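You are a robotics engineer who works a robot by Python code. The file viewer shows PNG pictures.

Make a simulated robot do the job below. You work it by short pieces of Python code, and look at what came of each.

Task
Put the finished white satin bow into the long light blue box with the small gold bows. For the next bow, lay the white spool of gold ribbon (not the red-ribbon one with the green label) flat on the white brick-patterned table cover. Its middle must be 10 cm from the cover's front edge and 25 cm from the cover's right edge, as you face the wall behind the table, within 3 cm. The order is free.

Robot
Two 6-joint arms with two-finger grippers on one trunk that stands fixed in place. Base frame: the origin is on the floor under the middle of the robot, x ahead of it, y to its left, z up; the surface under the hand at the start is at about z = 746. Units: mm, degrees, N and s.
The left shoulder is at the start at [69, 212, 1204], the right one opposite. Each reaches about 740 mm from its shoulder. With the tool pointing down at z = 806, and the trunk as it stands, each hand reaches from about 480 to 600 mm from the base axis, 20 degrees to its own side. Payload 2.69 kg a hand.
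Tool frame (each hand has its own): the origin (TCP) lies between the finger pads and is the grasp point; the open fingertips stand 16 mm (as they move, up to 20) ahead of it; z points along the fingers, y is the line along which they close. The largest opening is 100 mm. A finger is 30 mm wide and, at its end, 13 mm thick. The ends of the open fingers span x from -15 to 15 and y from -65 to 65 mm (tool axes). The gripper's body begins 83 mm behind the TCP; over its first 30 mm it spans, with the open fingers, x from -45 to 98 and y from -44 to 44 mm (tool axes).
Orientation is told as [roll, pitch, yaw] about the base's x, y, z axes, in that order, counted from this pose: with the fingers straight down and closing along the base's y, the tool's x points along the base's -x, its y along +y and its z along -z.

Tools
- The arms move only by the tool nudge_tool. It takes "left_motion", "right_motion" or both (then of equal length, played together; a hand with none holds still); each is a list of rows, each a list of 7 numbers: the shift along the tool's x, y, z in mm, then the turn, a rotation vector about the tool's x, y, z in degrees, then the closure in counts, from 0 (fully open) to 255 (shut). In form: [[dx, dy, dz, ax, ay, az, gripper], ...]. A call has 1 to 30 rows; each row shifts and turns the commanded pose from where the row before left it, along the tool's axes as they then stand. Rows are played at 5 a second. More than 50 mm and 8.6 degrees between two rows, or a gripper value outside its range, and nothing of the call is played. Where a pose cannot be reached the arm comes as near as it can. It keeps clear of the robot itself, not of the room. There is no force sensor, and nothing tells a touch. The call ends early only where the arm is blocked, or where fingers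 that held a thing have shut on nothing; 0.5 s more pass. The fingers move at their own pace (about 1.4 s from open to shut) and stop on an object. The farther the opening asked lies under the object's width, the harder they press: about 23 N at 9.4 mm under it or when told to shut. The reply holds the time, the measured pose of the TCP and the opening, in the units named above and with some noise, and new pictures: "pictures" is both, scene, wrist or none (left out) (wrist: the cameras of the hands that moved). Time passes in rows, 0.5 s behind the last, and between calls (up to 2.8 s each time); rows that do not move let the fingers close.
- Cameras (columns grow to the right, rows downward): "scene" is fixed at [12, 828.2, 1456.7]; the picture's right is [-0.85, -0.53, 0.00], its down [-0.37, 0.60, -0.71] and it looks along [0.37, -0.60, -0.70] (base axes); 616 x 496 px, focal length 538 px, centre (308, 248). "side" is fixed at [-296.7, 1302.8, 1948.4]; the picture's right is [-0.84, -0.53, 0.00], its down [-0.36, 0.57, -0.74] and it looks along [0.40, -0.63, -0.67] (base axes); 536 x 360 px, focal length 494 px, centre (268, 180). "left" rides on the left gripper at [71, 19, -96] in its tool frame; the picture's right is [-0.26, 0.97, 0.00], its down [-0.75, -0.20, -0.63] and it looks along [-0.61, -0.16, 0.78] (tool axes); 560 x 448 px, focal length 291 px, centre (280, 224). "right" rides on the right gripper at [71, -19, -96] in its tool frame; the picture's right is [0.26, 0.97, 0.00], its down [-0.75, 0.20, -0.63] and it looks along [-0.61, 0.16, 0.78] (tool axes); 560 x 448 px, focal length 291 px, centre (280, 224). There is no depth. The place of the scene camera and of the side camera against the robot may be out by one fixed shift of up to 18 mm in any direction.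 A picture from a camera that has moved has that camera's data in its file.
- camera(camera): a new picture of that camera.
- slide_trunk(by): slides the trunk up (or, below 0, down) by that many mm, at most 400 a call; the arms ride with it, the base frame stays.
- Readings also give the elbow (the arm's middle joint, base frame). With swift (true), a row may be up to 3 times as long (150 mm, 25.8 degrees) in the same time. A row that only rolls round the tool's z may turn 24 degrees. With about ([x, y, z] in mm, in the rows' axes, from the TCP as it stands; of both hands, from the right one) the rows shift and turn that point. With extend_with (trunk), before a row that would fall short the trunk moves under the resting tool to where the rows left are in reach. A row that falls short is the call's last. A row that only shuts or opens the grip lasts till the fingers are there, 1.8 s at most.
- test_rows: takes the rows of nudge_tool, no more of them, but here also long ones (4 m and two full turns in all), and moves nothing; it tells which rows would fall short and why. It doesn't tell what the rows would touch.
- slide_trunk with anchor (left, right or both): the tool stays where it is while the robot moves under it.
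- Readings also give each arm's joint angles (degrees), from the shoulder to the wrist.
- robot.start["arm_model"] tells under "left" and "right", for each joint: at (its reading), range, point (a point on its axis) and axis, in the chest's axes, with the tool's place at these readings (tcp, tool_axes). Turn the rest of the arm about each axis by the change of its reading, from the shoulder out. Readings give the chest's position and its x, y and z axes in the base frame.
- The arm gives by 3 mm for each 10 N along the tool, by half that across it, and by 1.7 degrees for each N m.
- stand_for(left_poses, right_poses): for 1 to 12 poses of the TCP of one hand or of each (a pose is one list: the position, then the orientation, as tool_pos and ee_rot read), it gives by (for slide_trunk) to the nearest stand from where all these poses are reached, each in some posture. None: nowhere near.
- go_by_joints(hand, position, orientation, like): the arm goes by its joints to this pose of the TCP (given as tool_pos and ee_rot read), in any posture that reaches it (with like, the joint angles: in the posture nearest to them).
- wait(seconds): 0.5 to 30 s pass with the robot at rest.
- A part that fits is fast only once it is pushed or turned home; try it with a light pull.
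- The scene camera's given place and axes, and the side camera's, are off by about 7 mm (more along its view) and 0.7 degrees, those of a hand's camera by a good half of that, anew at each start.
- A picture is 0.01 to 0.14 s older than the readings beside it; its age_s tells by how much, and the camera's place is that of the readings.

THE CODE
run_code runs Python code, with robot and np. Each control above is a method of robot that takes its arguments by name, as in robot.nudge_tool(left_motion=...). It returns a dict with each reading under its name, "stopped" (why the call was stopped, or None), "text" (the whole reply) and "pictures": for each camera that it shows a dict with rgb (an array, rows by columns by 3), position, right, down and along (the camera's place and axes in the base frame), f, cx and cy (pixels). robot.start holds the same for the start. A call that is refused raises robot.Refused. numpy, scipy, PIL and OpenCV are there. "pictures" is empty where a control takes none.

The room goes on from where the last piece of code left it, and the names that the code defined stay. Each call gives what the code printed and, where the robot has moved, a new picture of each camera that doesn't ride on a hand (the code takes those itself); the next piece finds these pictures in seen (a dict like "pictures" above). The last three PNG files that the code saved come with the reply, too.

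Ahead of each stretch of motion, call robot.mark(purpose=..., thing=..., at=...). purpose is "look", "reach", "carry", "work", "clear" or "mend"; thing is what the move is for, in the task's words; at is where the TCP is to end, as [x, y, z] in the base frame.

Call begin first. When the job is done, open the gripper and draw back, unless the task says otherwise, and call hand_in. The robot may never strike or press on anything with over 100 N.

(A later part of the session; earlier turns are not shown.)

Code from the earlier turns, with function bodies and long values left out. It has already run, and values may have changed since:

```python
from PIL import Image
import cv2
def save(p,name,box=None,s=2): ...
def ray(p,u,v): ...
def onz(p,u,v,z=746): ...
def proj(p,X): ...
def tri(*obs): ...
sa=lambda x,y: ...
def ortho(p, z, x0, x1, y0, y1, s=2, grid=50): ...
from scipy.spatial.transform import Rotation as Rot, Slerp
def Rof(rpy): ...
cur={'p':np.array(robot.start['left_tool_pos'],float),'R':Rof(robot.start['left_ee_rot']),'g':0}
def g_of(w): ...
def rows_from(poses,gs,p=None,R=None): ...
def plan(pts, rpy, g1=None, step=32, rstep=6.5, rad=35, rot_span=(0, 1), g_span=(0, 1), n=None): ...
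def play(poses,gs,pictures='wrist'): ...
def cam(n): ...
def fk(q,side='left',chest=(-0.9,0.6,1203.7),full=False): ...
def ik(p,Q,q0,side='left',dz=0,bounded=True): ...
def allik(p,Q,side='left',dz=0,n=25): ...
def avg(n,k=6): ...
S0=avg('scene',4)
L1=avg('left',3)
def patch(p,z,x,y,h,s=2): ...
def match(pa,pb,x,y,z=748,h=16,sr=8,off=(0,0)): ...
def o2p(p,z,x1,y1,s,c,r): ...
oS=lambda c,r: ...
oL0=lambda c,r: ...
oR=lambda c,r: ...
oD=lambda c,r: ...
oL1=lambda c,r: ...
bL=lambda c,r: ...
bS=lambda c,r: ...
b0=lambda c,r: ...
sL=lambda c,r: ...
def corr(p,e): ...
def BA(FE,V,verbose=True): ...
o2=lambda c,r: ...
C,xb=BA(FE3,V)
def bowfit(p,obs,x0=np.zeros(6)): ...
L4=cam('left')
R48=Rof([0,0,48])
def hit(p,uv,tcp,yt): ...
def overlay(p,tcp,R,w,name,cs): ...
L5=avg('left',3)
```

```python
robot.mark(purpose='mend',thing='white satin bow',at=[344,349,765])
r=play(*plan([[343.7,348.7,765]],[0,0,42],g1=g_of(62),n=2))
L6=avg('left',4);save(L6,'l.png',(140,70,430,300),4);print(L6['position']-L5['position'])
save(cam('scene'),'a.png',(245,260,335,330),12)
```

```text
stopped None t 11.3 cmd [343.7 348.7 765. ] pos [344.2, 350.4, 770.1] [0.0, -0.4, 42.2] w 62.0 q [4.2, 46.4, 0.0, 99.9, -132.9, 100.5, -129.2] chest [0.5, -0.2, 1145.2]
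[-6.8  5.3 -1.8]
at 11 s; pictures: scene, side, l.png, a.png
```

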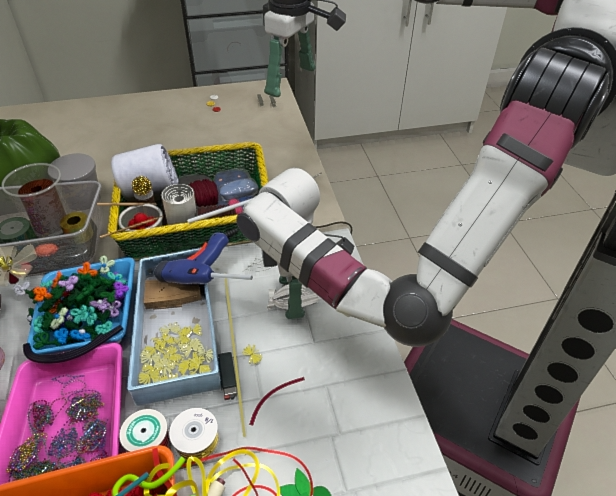

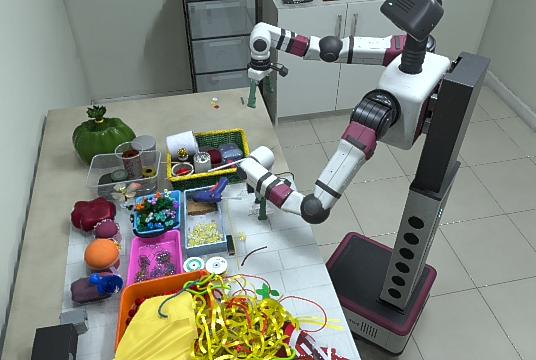

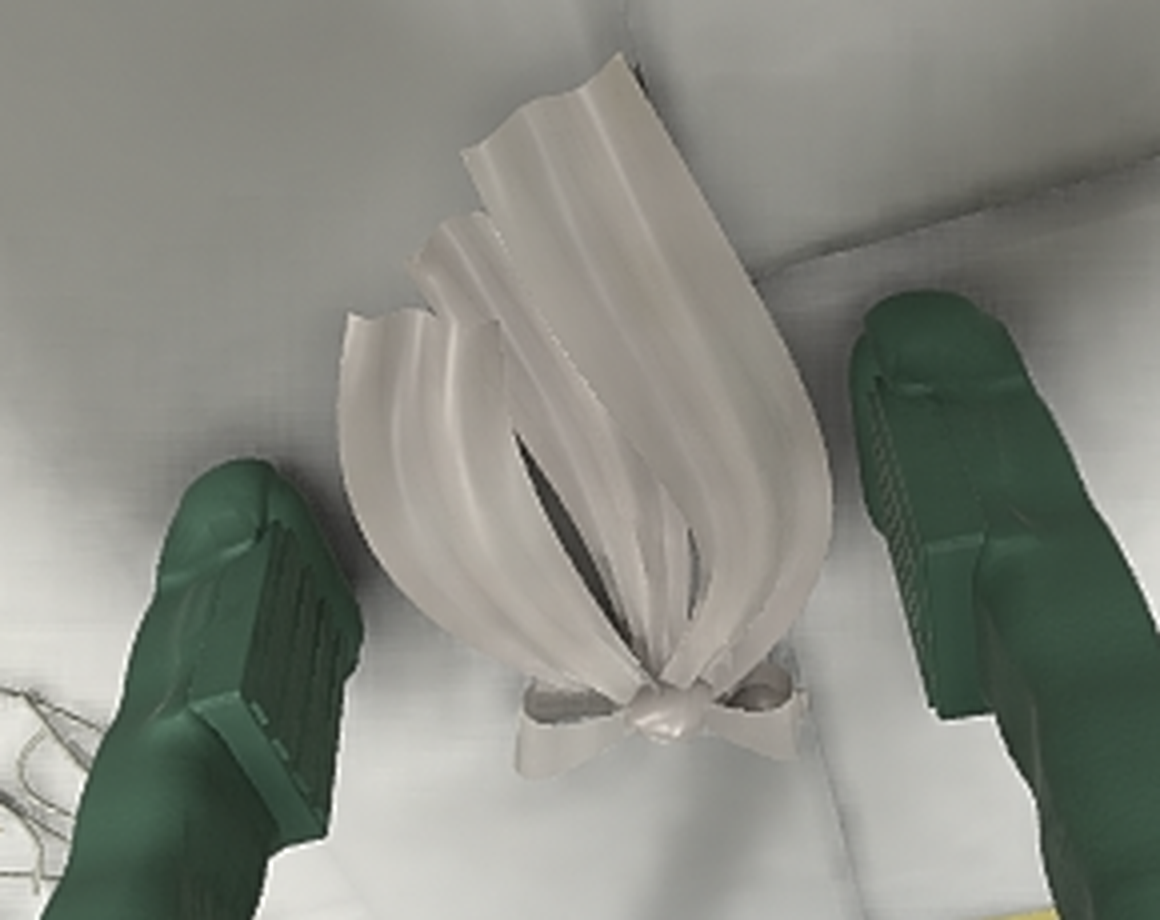

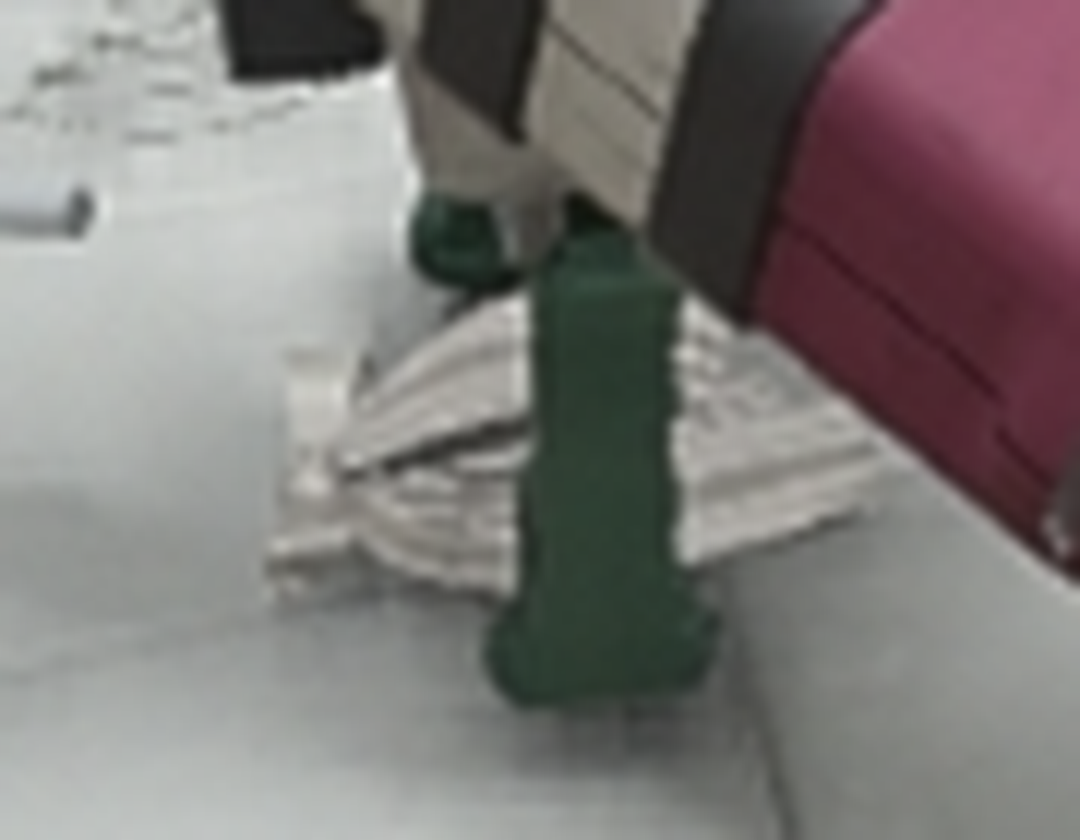

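```python
def enh(im):
    g=im.astype(float);lo,hi=np.percentile(g,2),np.percentile(g,99.7)
    m=g.mean(2,keepdims=True);g=m+(g-m)*3
    return np.clip((g-lo)/(hi-lo)*255,0,255).astype(np.uint8)
def oab(p,z,c,yaw,h=55,s=6):
    a=np.array([np.cos(np.radians(yaw)),np.sin(np.radians(yaw)),0]);b=np.array([-a[1],a[0],0])
    t=np.arange(h,-h,-1/s);B,A=np.meshgrid(t,t)
    d=np.array([c[0],c[1],z])+A[...,None]*a+B[...,None]*b-p['position'];zz=d@p['along']
    u=p['cx']+p['f']*(d@p['right'])/zz-.5;v=p['cy']+p['f']*(d@p['down'])/zz-.5
    return cv2.remap(np.asarray(p['rgb']).astype(np.uint8),u.astype(np.float32),v.astype(np.float32),cv2.INTER_CUBIC)
def gr(im,h=55,s=6,st=10):
    im=np.ascontiguousarray(im);ov=im.copy()
    for k in range(-(h//st)*st,h+1,st):
        q=int((h-k)*s);cv2.line(ov,(q,0),(q,im.shape[0]),(0,0,255),1);cv2.line(ov,(0,q),(im.shape[1],q),(0,0,255),1)
    im=cv2.addWeighted(ov,.3,im,.7,0)
    for k in range(-(h//st)*st,h+1,st):
        q=int((h-k)*s);cv2.putText(im,str(k),(q+1,11),0,.4,(255,0,0),1);cv2.putText(im,str(k),(1,q-1),0,.4,(255,0,0),1)
    return im
ims=[gr(enh(oab(C[v],757,(347,351),48))) for v in ('S0','L0','L1','L2')]
Image.fromarray(np.vstack([np.hstack(ims[:2]),np.hstack(ims[2:])])).save('a.png')
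save(S0,'l.png',(325,40,425,160),9)
```

```text
at 11 s; pictures: a.png, l.png
```

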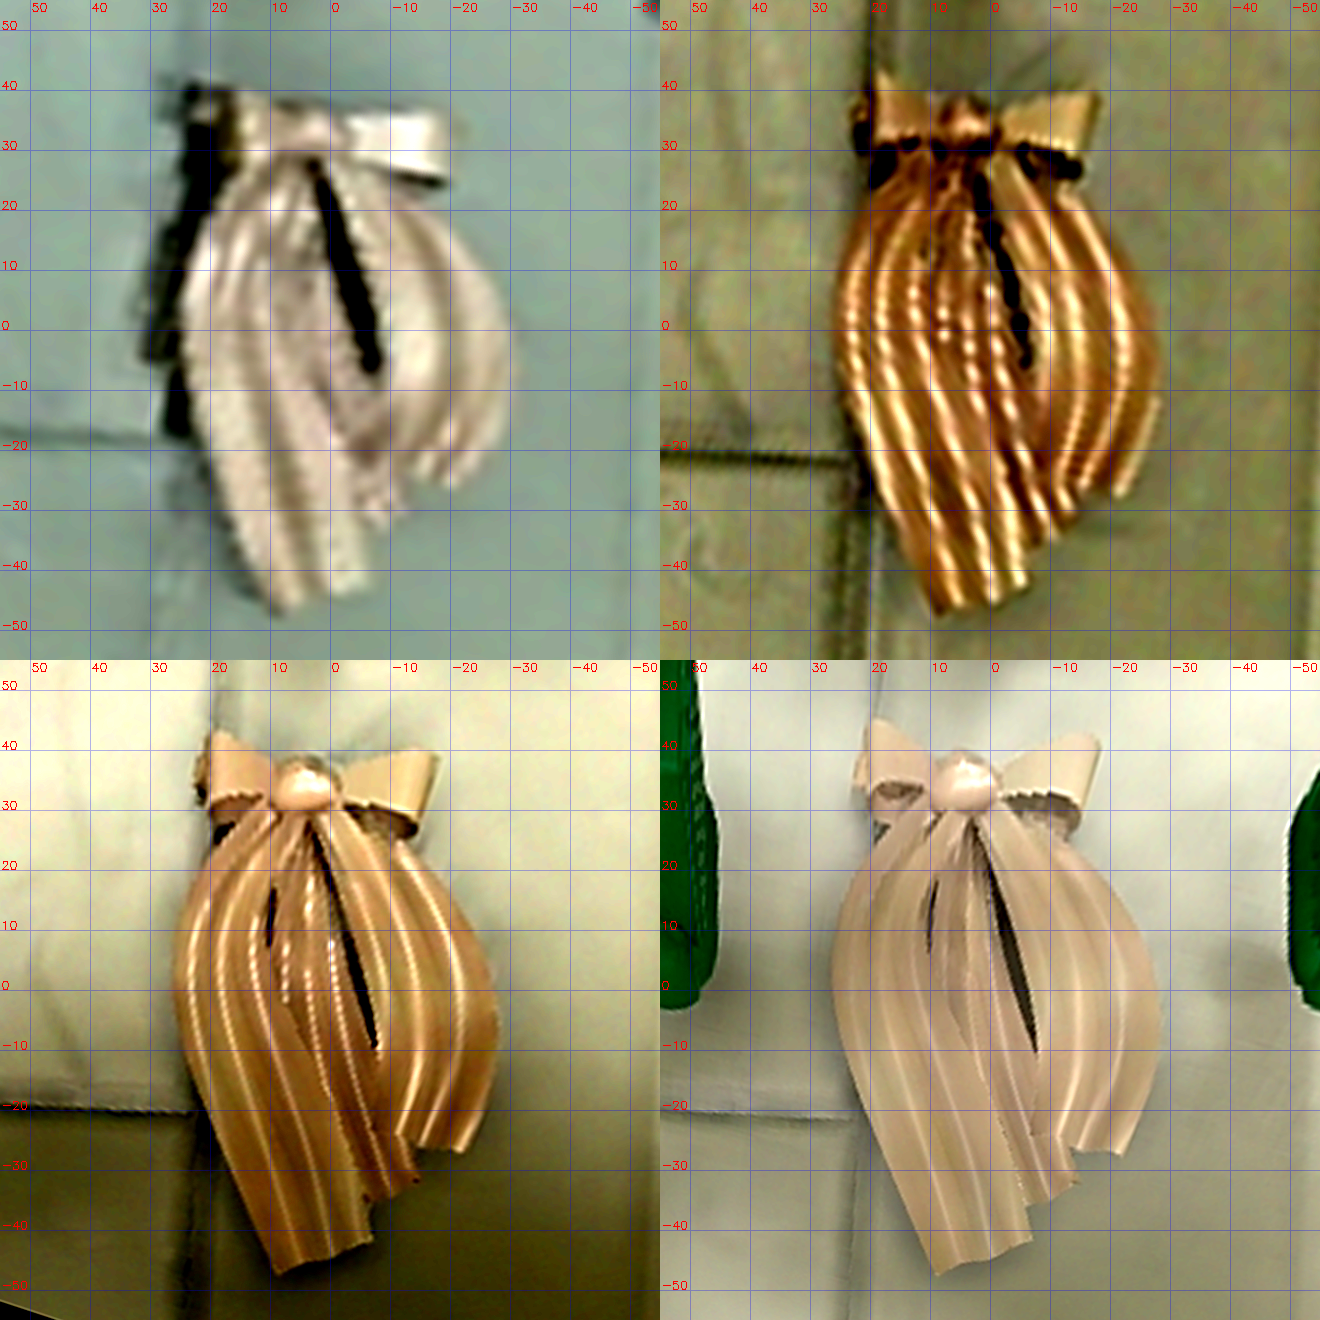

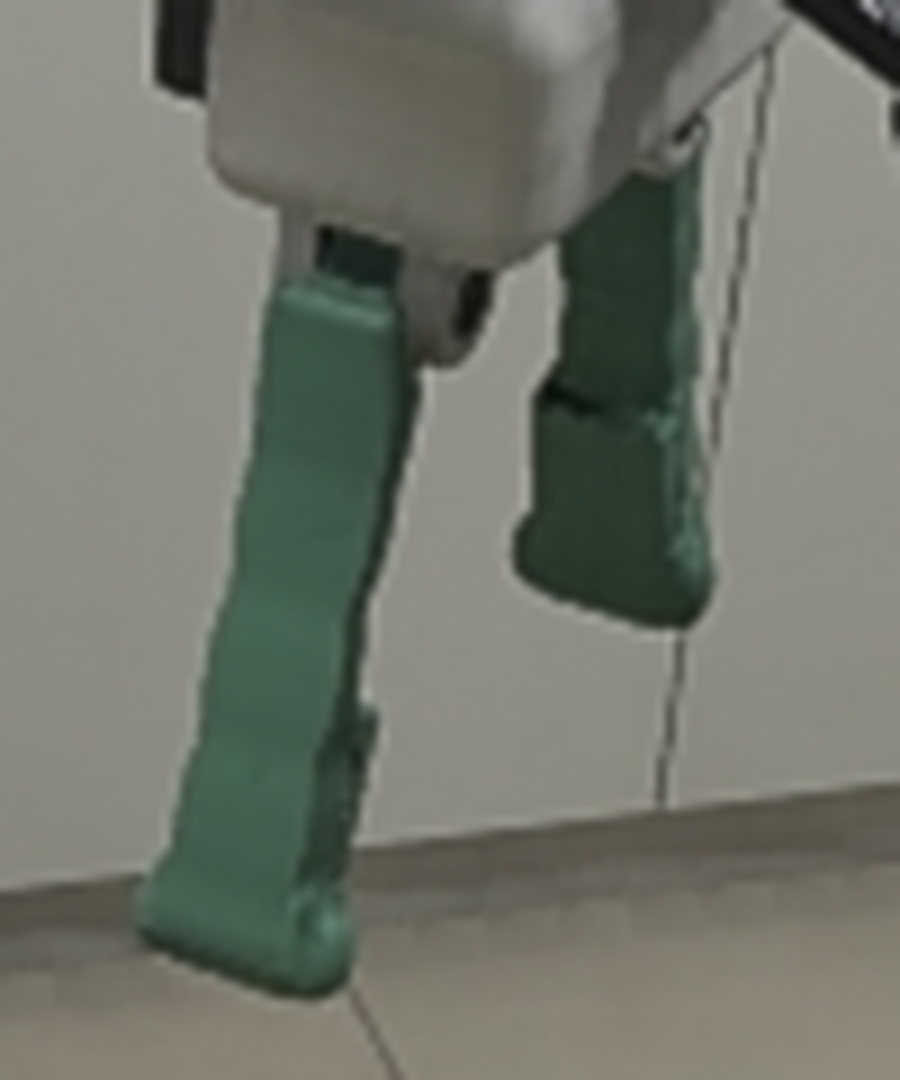

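```python
robot.mark(purpose='mend',thing='white satin bow',at=[344,349,770])
ps,gs=plan([[343.5,349,770]],[-3,0,42],g1=g_of(58),n=1)
ps.append(ps[-1]);gs.append(g_of(46))
r=play(ps,gs)
L7=avg('left',3);save(L7,'l.png',(140,70,430,300),4)
save(cam('scene'),'a.png',(245,260,335,330),12)
print(robot.camera(camera='left')['text'])
```

```text
stopped None t 12.2 cmd [343.5 349.  770. ] pos [342.7, 348.8, 772.1] [-2.7, -0.1, 41.7] w 46.1 q [2.6, 48.3, 0.0, 100.1, -129.3, 97.1, -129.6] chest [0.5, -0.1, 1145.1]
taken
at 12 s; pictures: scene, side, l.png, a.png
```

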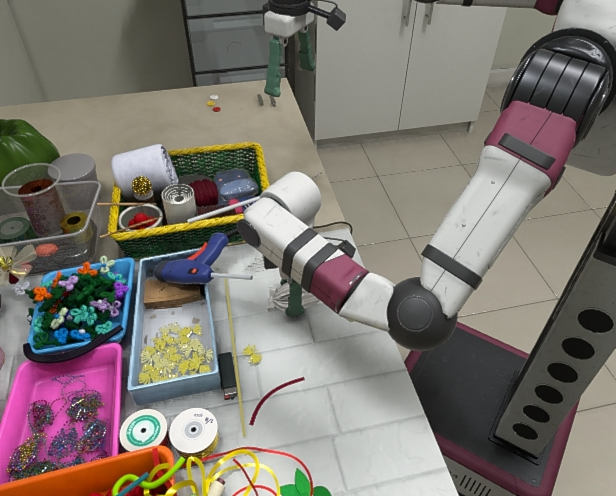

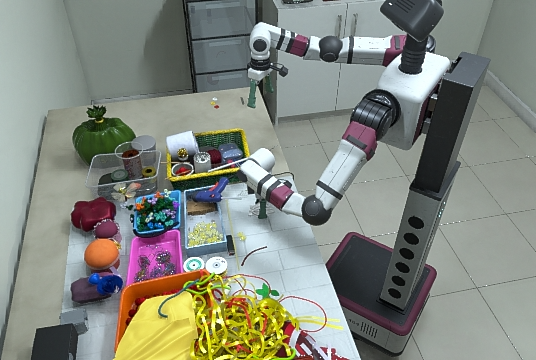

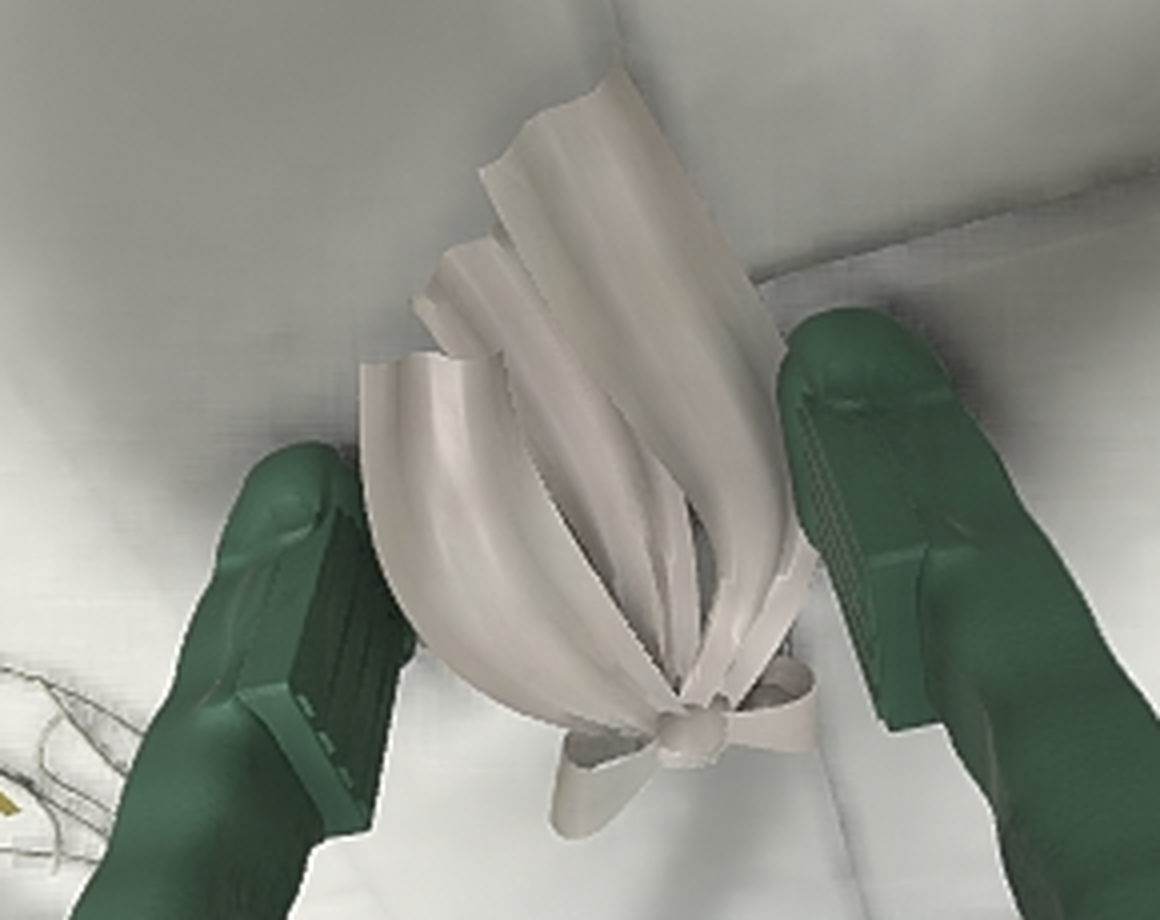

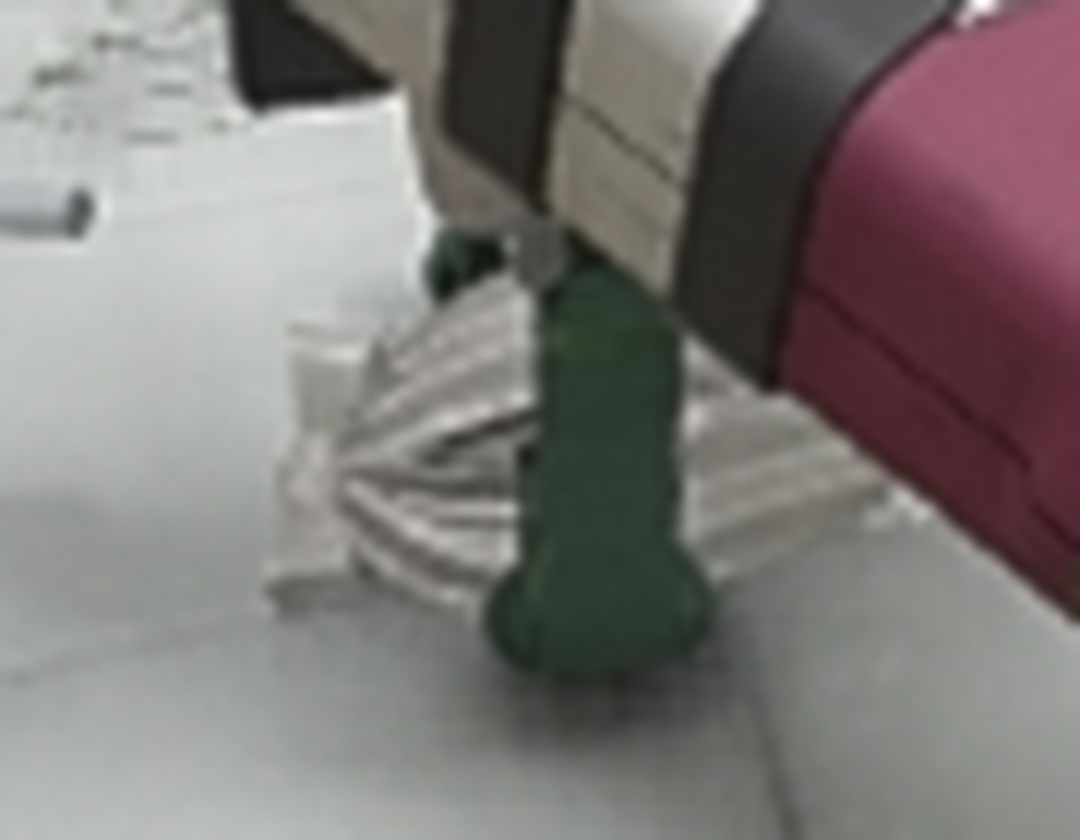

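```python
z4=lambda c,r:((140+c/4)*2.5,(70+r/4)*2.5)
x6=bowfit(L6,{'tail1':z4(620,53),'tail1b':z4(462,152),'tail2':z4(349,314),'knot':z4(668,711),'loop':z4(520,775)})
x7=bowfit(L7,{'tail1':z4(618,64),'tail1b':z4(479,170),'tail2':z4(360,365),'knot':z4(692,737),'loop':z4(560,835)},np.array([-2,3,3,-19,-26,-4.]))
a48=np.array([np.cos(np.radians(48)),np.sin(np.radians(48)),0]);b48=np.array([-a48[1],a48[0],0]);c0=np.array([347,351,757.])
edges={'L':c0+2*a48+26*b48+[0,0,2],'R':c0-5*a48-27.3*b48+[0,0,3.5],'clipL':c0+35*a48+22*b48+[0,0,-4]}
for x,tcp,rpy in ((x6,[344.2,350,769.5],[0,0,42]),(x7,[343,348.8,772],[-2.7,0,42])):
    for k,X in edges.items():
        W=Rot.from_rotvec(np.radians(x[3:])).apply(X-c0)+c0+x[:3];print(k,W,Rof(rpy).T@(W-tcp))
save(cam('side'),'a.png',(235,185,295,235),16)
```

```text
[ -3.6   2.   -4.   -2.9  -5.7 -11.6] [-0.4 -0.   0.5 -0.7  0.   0.9  0.2  0.4 -0.4 -0.6] {'tail1': array([299.9, 331.9, 750.7]), 'tail1b': array([313.9, 322.7, 751.6]), 'tail2': array([335.1, 318.9, 751.9]), 'knot': array([367.2, 376.3, 755.2]), 'loop': array([383.1, 361.9, 758.8])}
[ -4.7   3.5   1.6 -17.  -23.5 -11.4] [-0.  -0.3 -0.4  0.3  0.7  0.   0.3 -0.1 -0.6  0.2] {'tail1': array([300.3, 332.1, 750.1]), 'tail1b': array([313.1, 324. , 757.4]), 'tail2': array([333.1, 321.1, 764.5]), 'knot': array([365.5, 378.4, 761. ]), 'loop': array([379.2, 366. , 772.7])}
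L [329.5 375.2 752.3] [-5.9 28.5 17.2]
R [355.1 328.3 759.1] [  6.4 -23.4  10.4]
clipL [358.9 391.2 748.1] [-38.5  20.8  21.4]
L [330.1 375.2 748.3] [-8.1 29.3 22.4]
R [350.8 332.8 774.2] [  4.9 -17.1  -1.3]
clipL [360.2 390.5 748.2] [-40.7  20.6  22.8]
at 12 s; pictures: a.png
```

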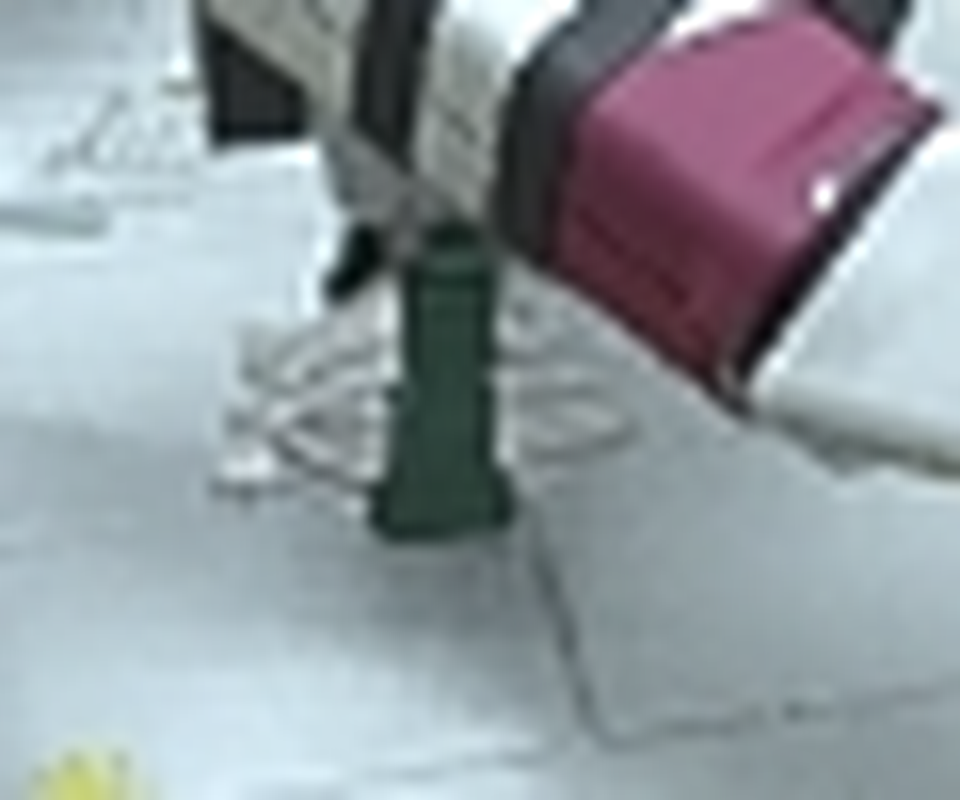

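```python
b42=np.array([-np.sin(np.radians(42)),np.cos(np.radians(42)),0]);a42=np.array([b42[1],-b42[0],0]);Z=np.array([0,0,1.])
pb=np.array([343.5,349,770.])
robot.mark(purpose='mend',thing='white satin bow',at=[float(v) for v in (pb+21*b42+12*Z).round()])
seq=[(2,1,38,-2.5),(5,3.5,33,-1.5),(8,7,28,-.5),(12,10,24,0)]
r=play([(pb+y*b42+h*Z,Rof([ro,0,42])) for y,h,w,ro in seq],[g_of(w) for y,h,w,ro in seq])
L8=cam('left');save(L8,'l.png',(140,70,430,300),4)
save(cam('scene'),'a.png',(245,260,335,330),12)
```

```text
stopped None t 13.4 cmd [335.5 357.9 780. ] pos [335.3, 358.6, 779.5] [-0.2, -0.1, 42.1] w 23.9 q [2.5, 50.3, 0.0, 101.5, -128.7, 99.5, -128.2] chest [0.9, 0.2, 1145.1]
at 13 s; pictures: scene, side, l.png, a.png
```

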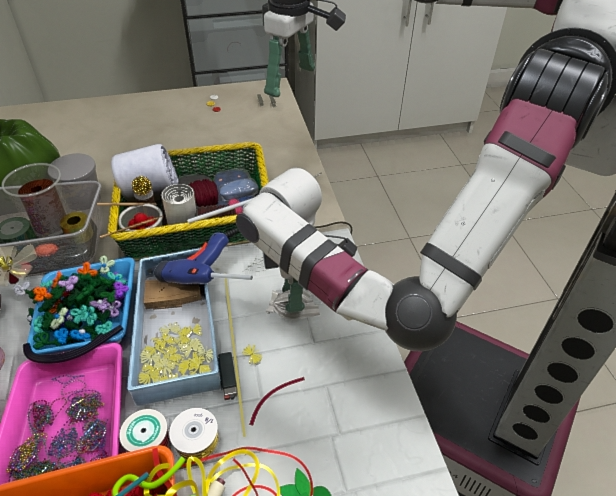

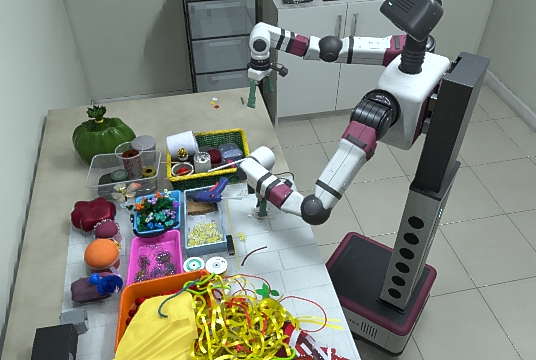

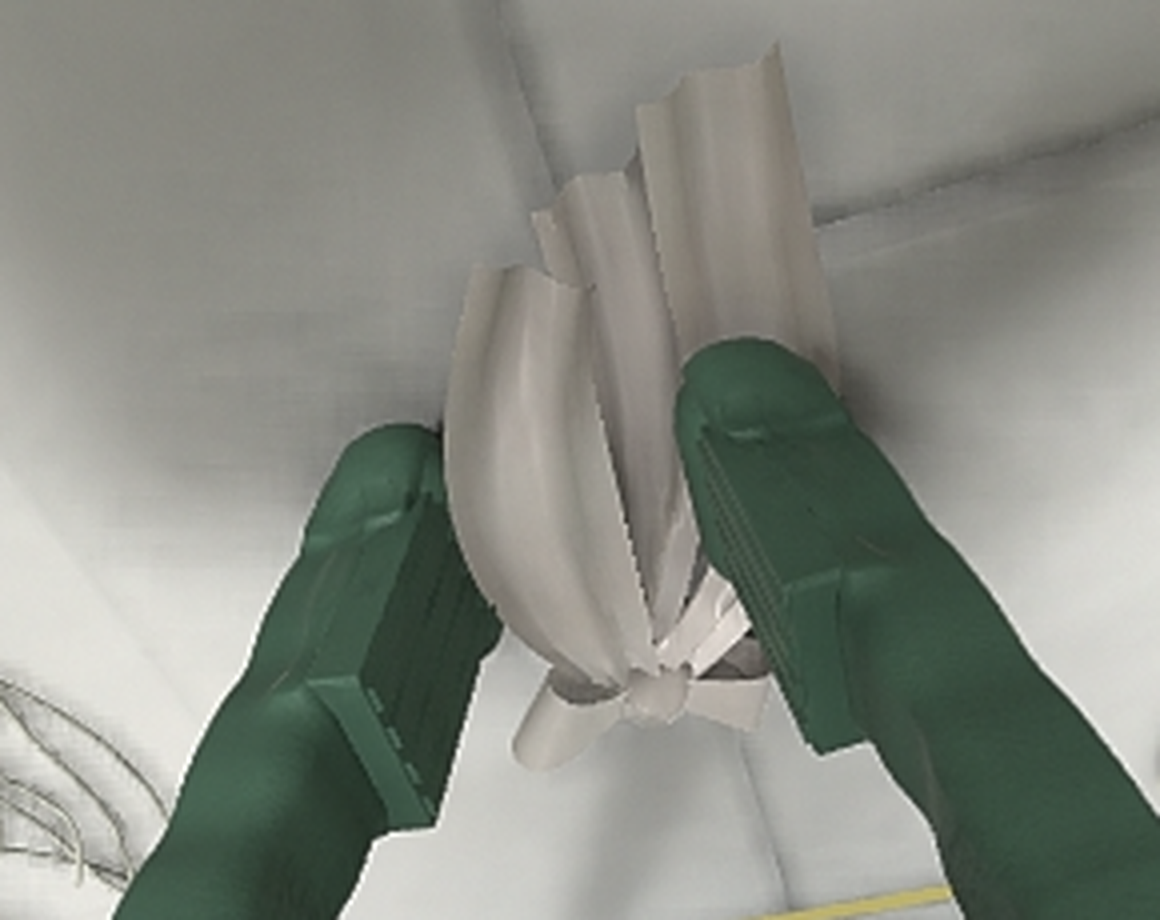

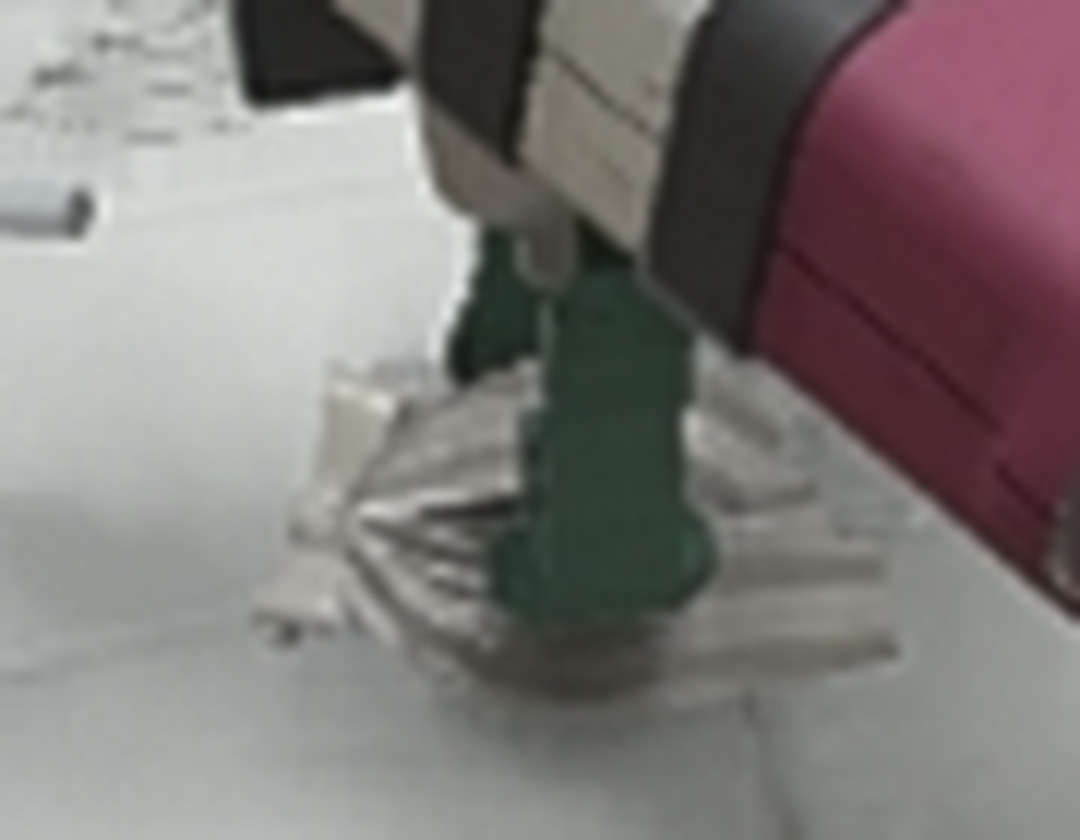

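```python
s12=lambda c,r:(245+c/12,260+r/12)
h4=lambda c,r:(140+c/4,70+r/4)
c8=corr(L8,xb[:6]);tcp8=np.array([335.4,358.3,779.7]);R42=Rof([0,0,42])
for k,(h,s) in {'tail1':((778,42),(897,652)),'tail1b':((637,107),(885,510)),'knot':((657,695),(320,522)),'loop':((520,765),(330,368)),'loopL':((755,730),(255,608))}.items():
    X,e=tri((c8,*h4(*h)),(C['S0'],*s12(*s)));print(k,X,e,R42.T@(X-tcp8))
x8=bowfit(L8,{'tail1':z4(778,42),'tail1b':z4(637,107),'tail2':z4(474,266),'knot':z4(657,695),'loop':z4(520,765)},np.array([-2,3,3,-19,-26,-4.]))
for k,X in edges.items():
    W=Rot.from_rotvec(np.radians(x8[3:])).apply(X-c0)+c0+x8[:3];print(k,W,R42.T@(W-tcp8))
# finger geometry by mirror symmetry (tool frame)
def toolcam(c,tcp,R):
    q=dict(c);q['position']=R.T@(c['position']-tcp)
    for k in ('right','down','along'): q[k]=R.T@c[k]
    return q
TC=corr(dict(position=np.array([71,19,-96.]),right=np.array([-.2588,.9659,0]),down=np.array([-.7508,-.2012,-.6293]),along=np.array([-.6078,-.1629,.7772]),f=291.3,cx=280,cy=224),xb[:6])
def mirror(c,m):
    q=dict(c)
    for k in ('position','right','down','along'): q[k]=c[k]*m
    return q
print('tip ball',tri((TC,*h4(752,395)),(mirror(TC,np.array([1,-1,1])),*h4(378,478))))
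print('pad top near corner',tri((TC,*h4(787,582)),(mirror(TC,np.array([1,-1,1])),*h4(358,678))))
print('pad top far corner',tri((TC,*h4(820,753)),(mirror(TC,np.array([1,-1,1])),*h4(434,824))))
print('pad top, x mirror',tri((TC,*h4(358,678)),(mirror(TC,np.array([-1,1,1])),*h4(434,824))))
print('pad low near corner',tri((TC,*h4(700,425)),(mirror(TC,np.array([1,-1,1])),*h4(425,493))))
save(L8,'l.png',s=2.5)
```

```text
tail1 [284.3 354.8 754.9] [array([-0.1,  0.3]), array([0.1, 0. ])] [40.3 31.6 24.8]
tail1b [293.2 343.4 767.6] [array([-0.3,  1.3]), array([0.2, 0.1])] [41.3 17.2 12.1]
knot [359.5 383.6 761.9] [array([-0.8,  1.2]), array([0.3, 0.4])] [-34.8   2.7  17.8]
loop [368.5 367.9 773.5] [array([-0.5,  0.7]), array([0.1, 0.2])] [-31.  -15.    6.2]
loopL [359.4 399.7 760.7] [array([-0.3,  0.5]), array([0.1, 0.2])] [-45.5  14.7  19. ]
[-15.9  16.1   1.2 -19.6 -20.  -25.5] [ 0.4 -0.1 -0.9  0.1  0.6 -0.   0.1 -0.2 -0.2  0.2] {'tail1': array([284.7, 356. , 750.6]), 'tail1b': array([295.2, 344.8, 757.5]), 'tail2': array([314. , 337. , 764.1]), 'knot': array([359.7, 384.3, 760.2]), 'loop': array([370.1, 368.8, 771.4])}
L [324.3 390.3 748.3] [-13.1  31.2  31.4]
R [334.2 343.8 773.4] [ 10.6 -10.    6.3]
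clipL [357.3 397.5 747.6] [-42.5  14.5  32.1]
tip ball (array([ 5.3, 22.8, 22.4]), [array([-0.2, -0.9]), array([0.2, 0.8])])
pad top near corner (array([  3.5,  21.5, -11.4]), [array([0.1, 0.6]), array([-0.1, -0.5])])
pad top far corner (array([-19.7,  21.5, -11.4]), [array([-0. , -0.2]), array([0. , 0.2])])
pad top, x mirror (array([ 10.2, -17.6, -20.1]), [array([ 0.1, -0. ]), array([-0.1,  0. ])])
pad low near corner (array([ 5.5, 16.4, 17.2]), [array([0.1, 0.3]), array([-0.1, -0.3])])
at 13 s; pictures: l.png
```

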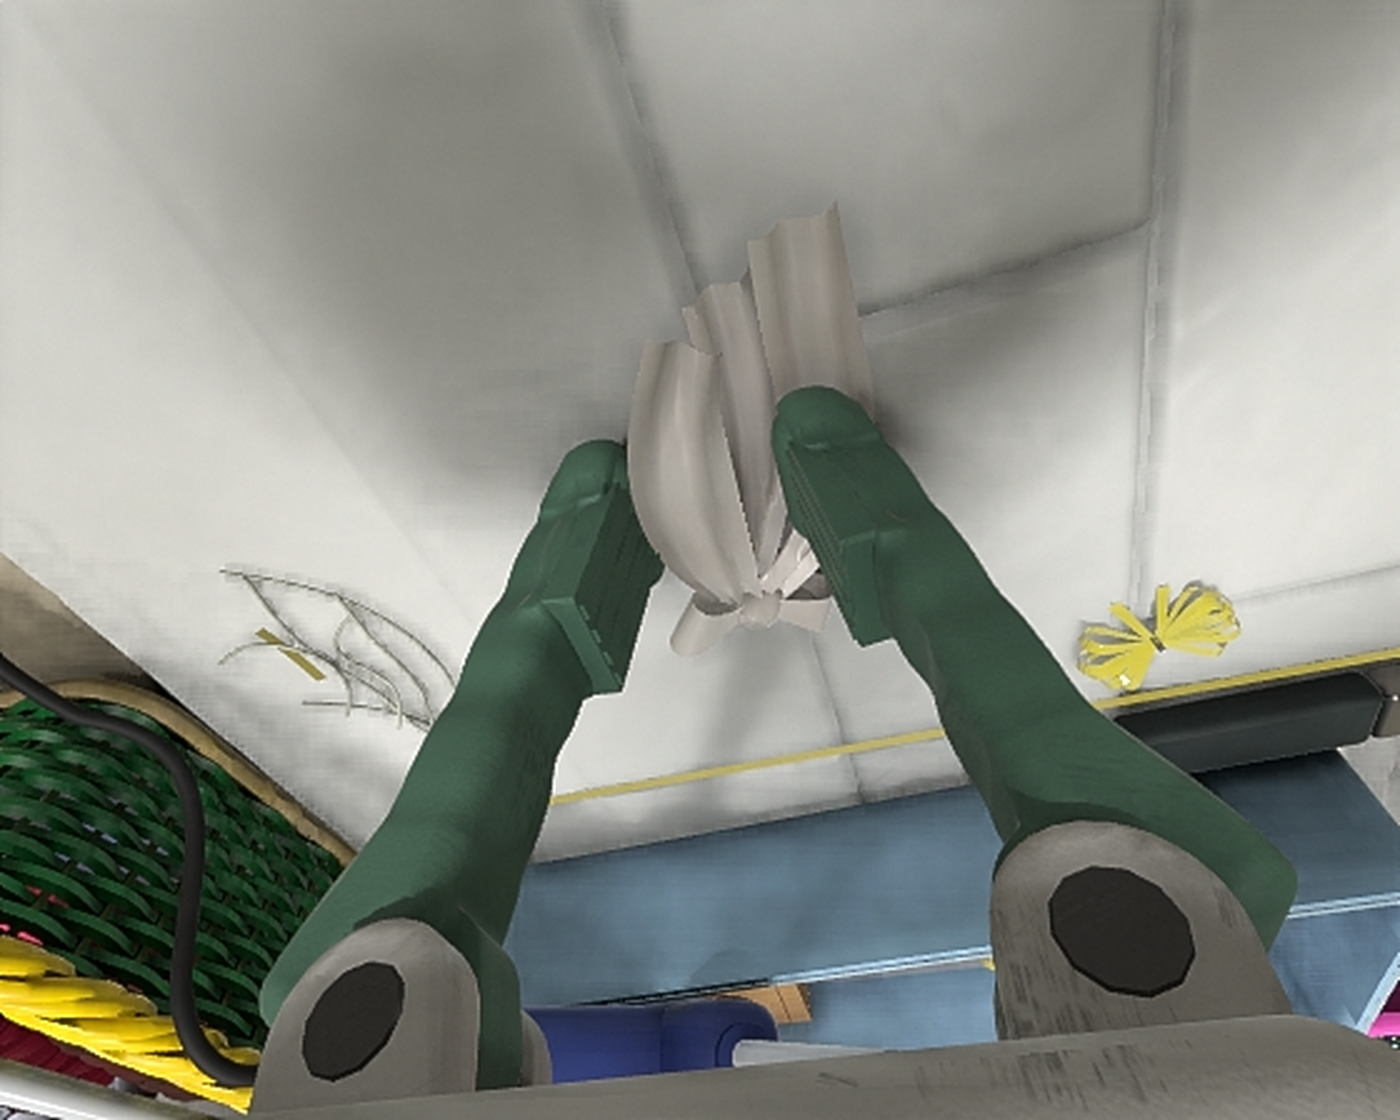

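```python
dv=np.array([np.cos(np.radians(120)),np.sin(np.radians(120)),0]);pb=cur['p'].copy()
seq=[(5,4.5,41),(11.5,9.5,39.5),(19,14,38),(28,16,37)]
robot.mark(purpose='mend',thing='white satin bow',at=[float(v) for v in (pb+28*dv+16*Z).round()])
r=play([(pb+y*dv+h*Z,Rof([0,0,yw])) for y,h,yw in seq],[g_of(24)]*4)
L9=cam('left');save(L9,'l.png',(140,70,430,300),4)
save(cam('scene'),'a.png',(245,270,335,340),12)
```

```text
stopped None t 14.7 cmd [321.5 382.2 796. ] pos [321.5, 383.2, 796.2] [0.0, -0.1, 37.0] w 23.9 q [-0.7, 58.0, 0.0, 102.2, -121.7, 95.8, -132.9] chest [1.0, 0.2, 1145.1]
at 15 s; pictures: scene, side, l.png, a.png
```

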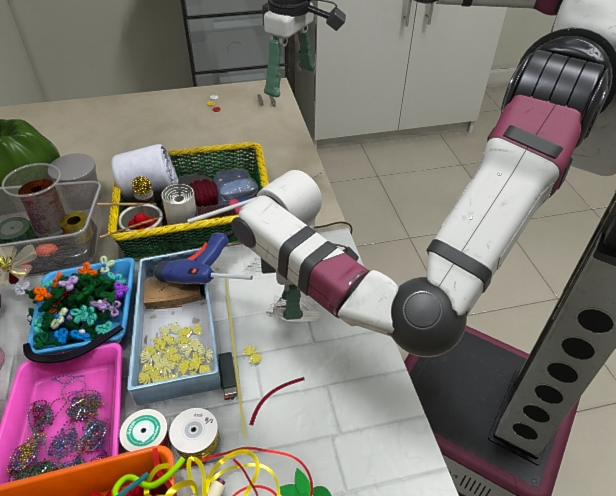

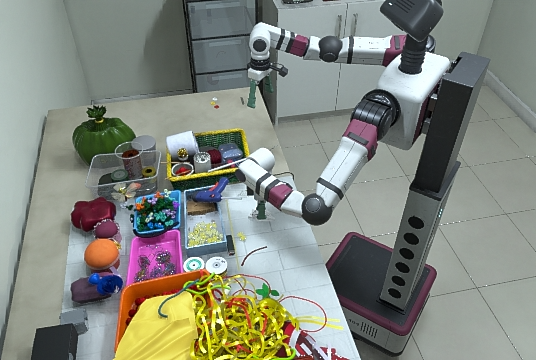

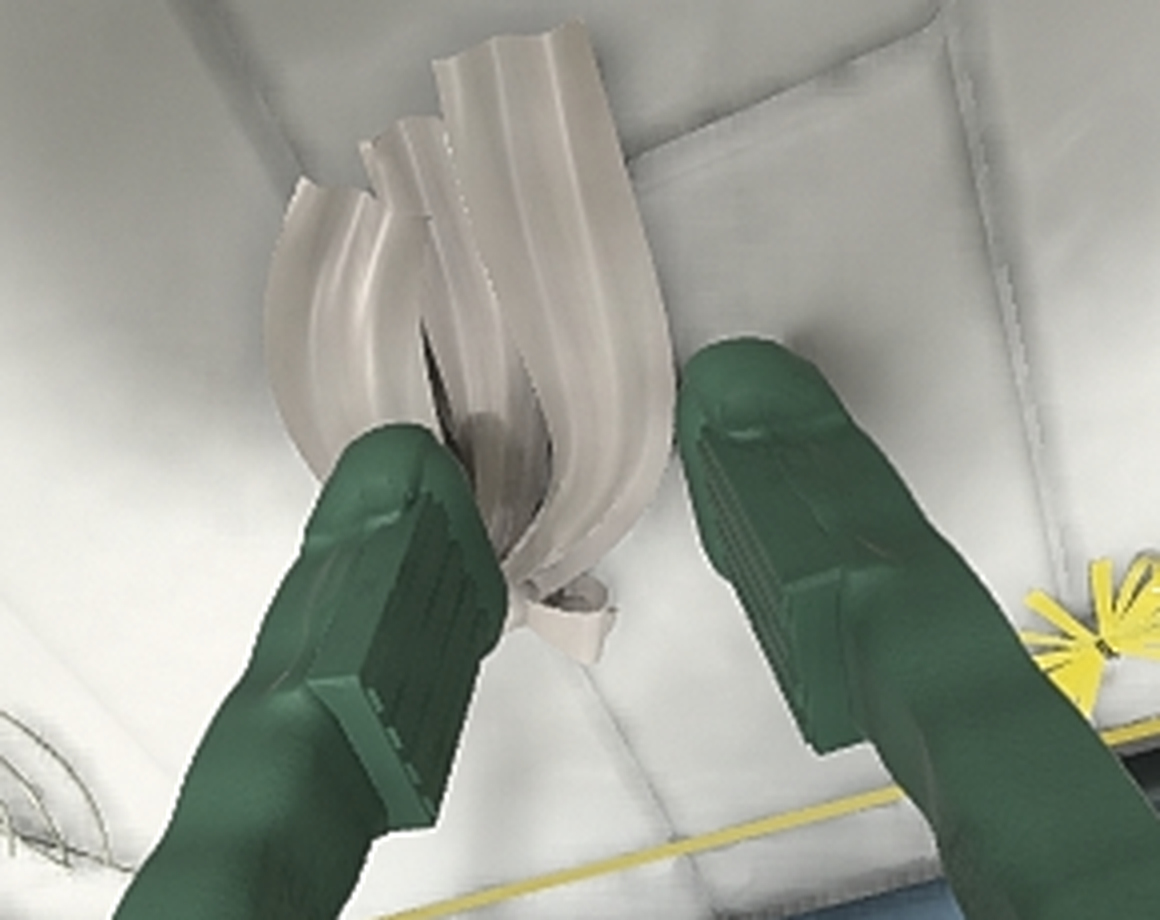

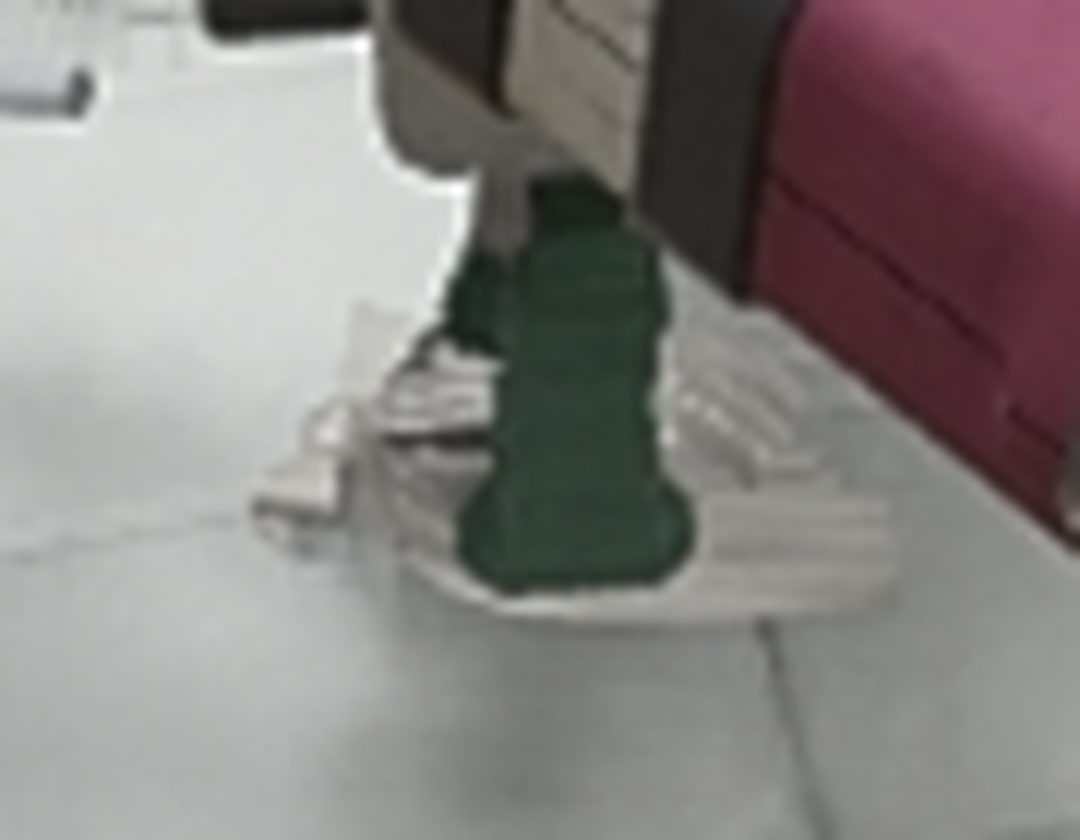

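```python
L9=avg('left',6);S9=avg('scene',3)
c9=corr(L9,xb[:6]);cS=corr(S9,xb[12:18]);tcp9=np.array([321.5,382.6,796.1]);R37=Rof([0,0,37])
t12=lambda c,r:(245+c/12,270+r/12)
for k,(h,s) in {'ball':((752,400),(650,535)),'tail1':((581,20),(895,590)),'tail1b':((432,62),(885,505)),'tail2':((303,178),(795,400)),'loopL':((590,662),(253,495)),'clip':((615,610),(300,545))}.items():
    X,e=tri((c9,*h4(*h)),(cS,*t12(*s)));print(k,X,e,R37.T@(X-tcp9))
ims=[gr(enh(oab(c,757,(333,366),22))) for c in (cS,c9)]
Image.fromarray(np.hstack(ims)).save('a.png')
def crop(p,box,s):
    im=np.asarray(p['rgb']).astype(np.uint8)[box[1]:box[3],box[0]:box[2]]
    return cv2.resize(im,None,fx=s,fy=s,interpolation=cv2.INTER_CUBIC)
Image.fromarray(np.vstack([np.hstack([crop(L5,(250,215,350,285),7),crop(L6,(255,220,355,290),7)]),np.hstack([crop(L7,(260,220,360,290),7),crop(L9,(220,190,320,260),7)])])).save('l.png')
save(L9,'r.png',s=2.5)
```

```text
ball [299.1 393.7 785.8] [array([-0.4,  1. ]), array([0.2, 0.2])] [11.2 22.3 10.3]
tail1 [277.4 366.  758.9] [array([-0.2,  1.7]), array([0.4, 0.2])] [45.2 13.3 37.2]
tail1b [287.6 352.4 755.9] [array([-0.1,  0.6]), array([0.1, 0.1])] [45.2 -3.7 40.2]
tail2 [307.5 341.9 753.3] [array([-0.7,  2.9]), array([0.7, 0.5])] [ 35.7 -24.1  42.8]
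loopL [358.9 400.8 760.8] [array([-0.2,  0.3]), array([0.1, 0.1])] [-40.8  -8.   35.3]
clip [350.8 401.8 756.8] [array([-0. ,  0.1]), array([0., 0.])] [-35.   -2.3  39.3]
at 15 s; pictures: a.png, l.png, r.png
```

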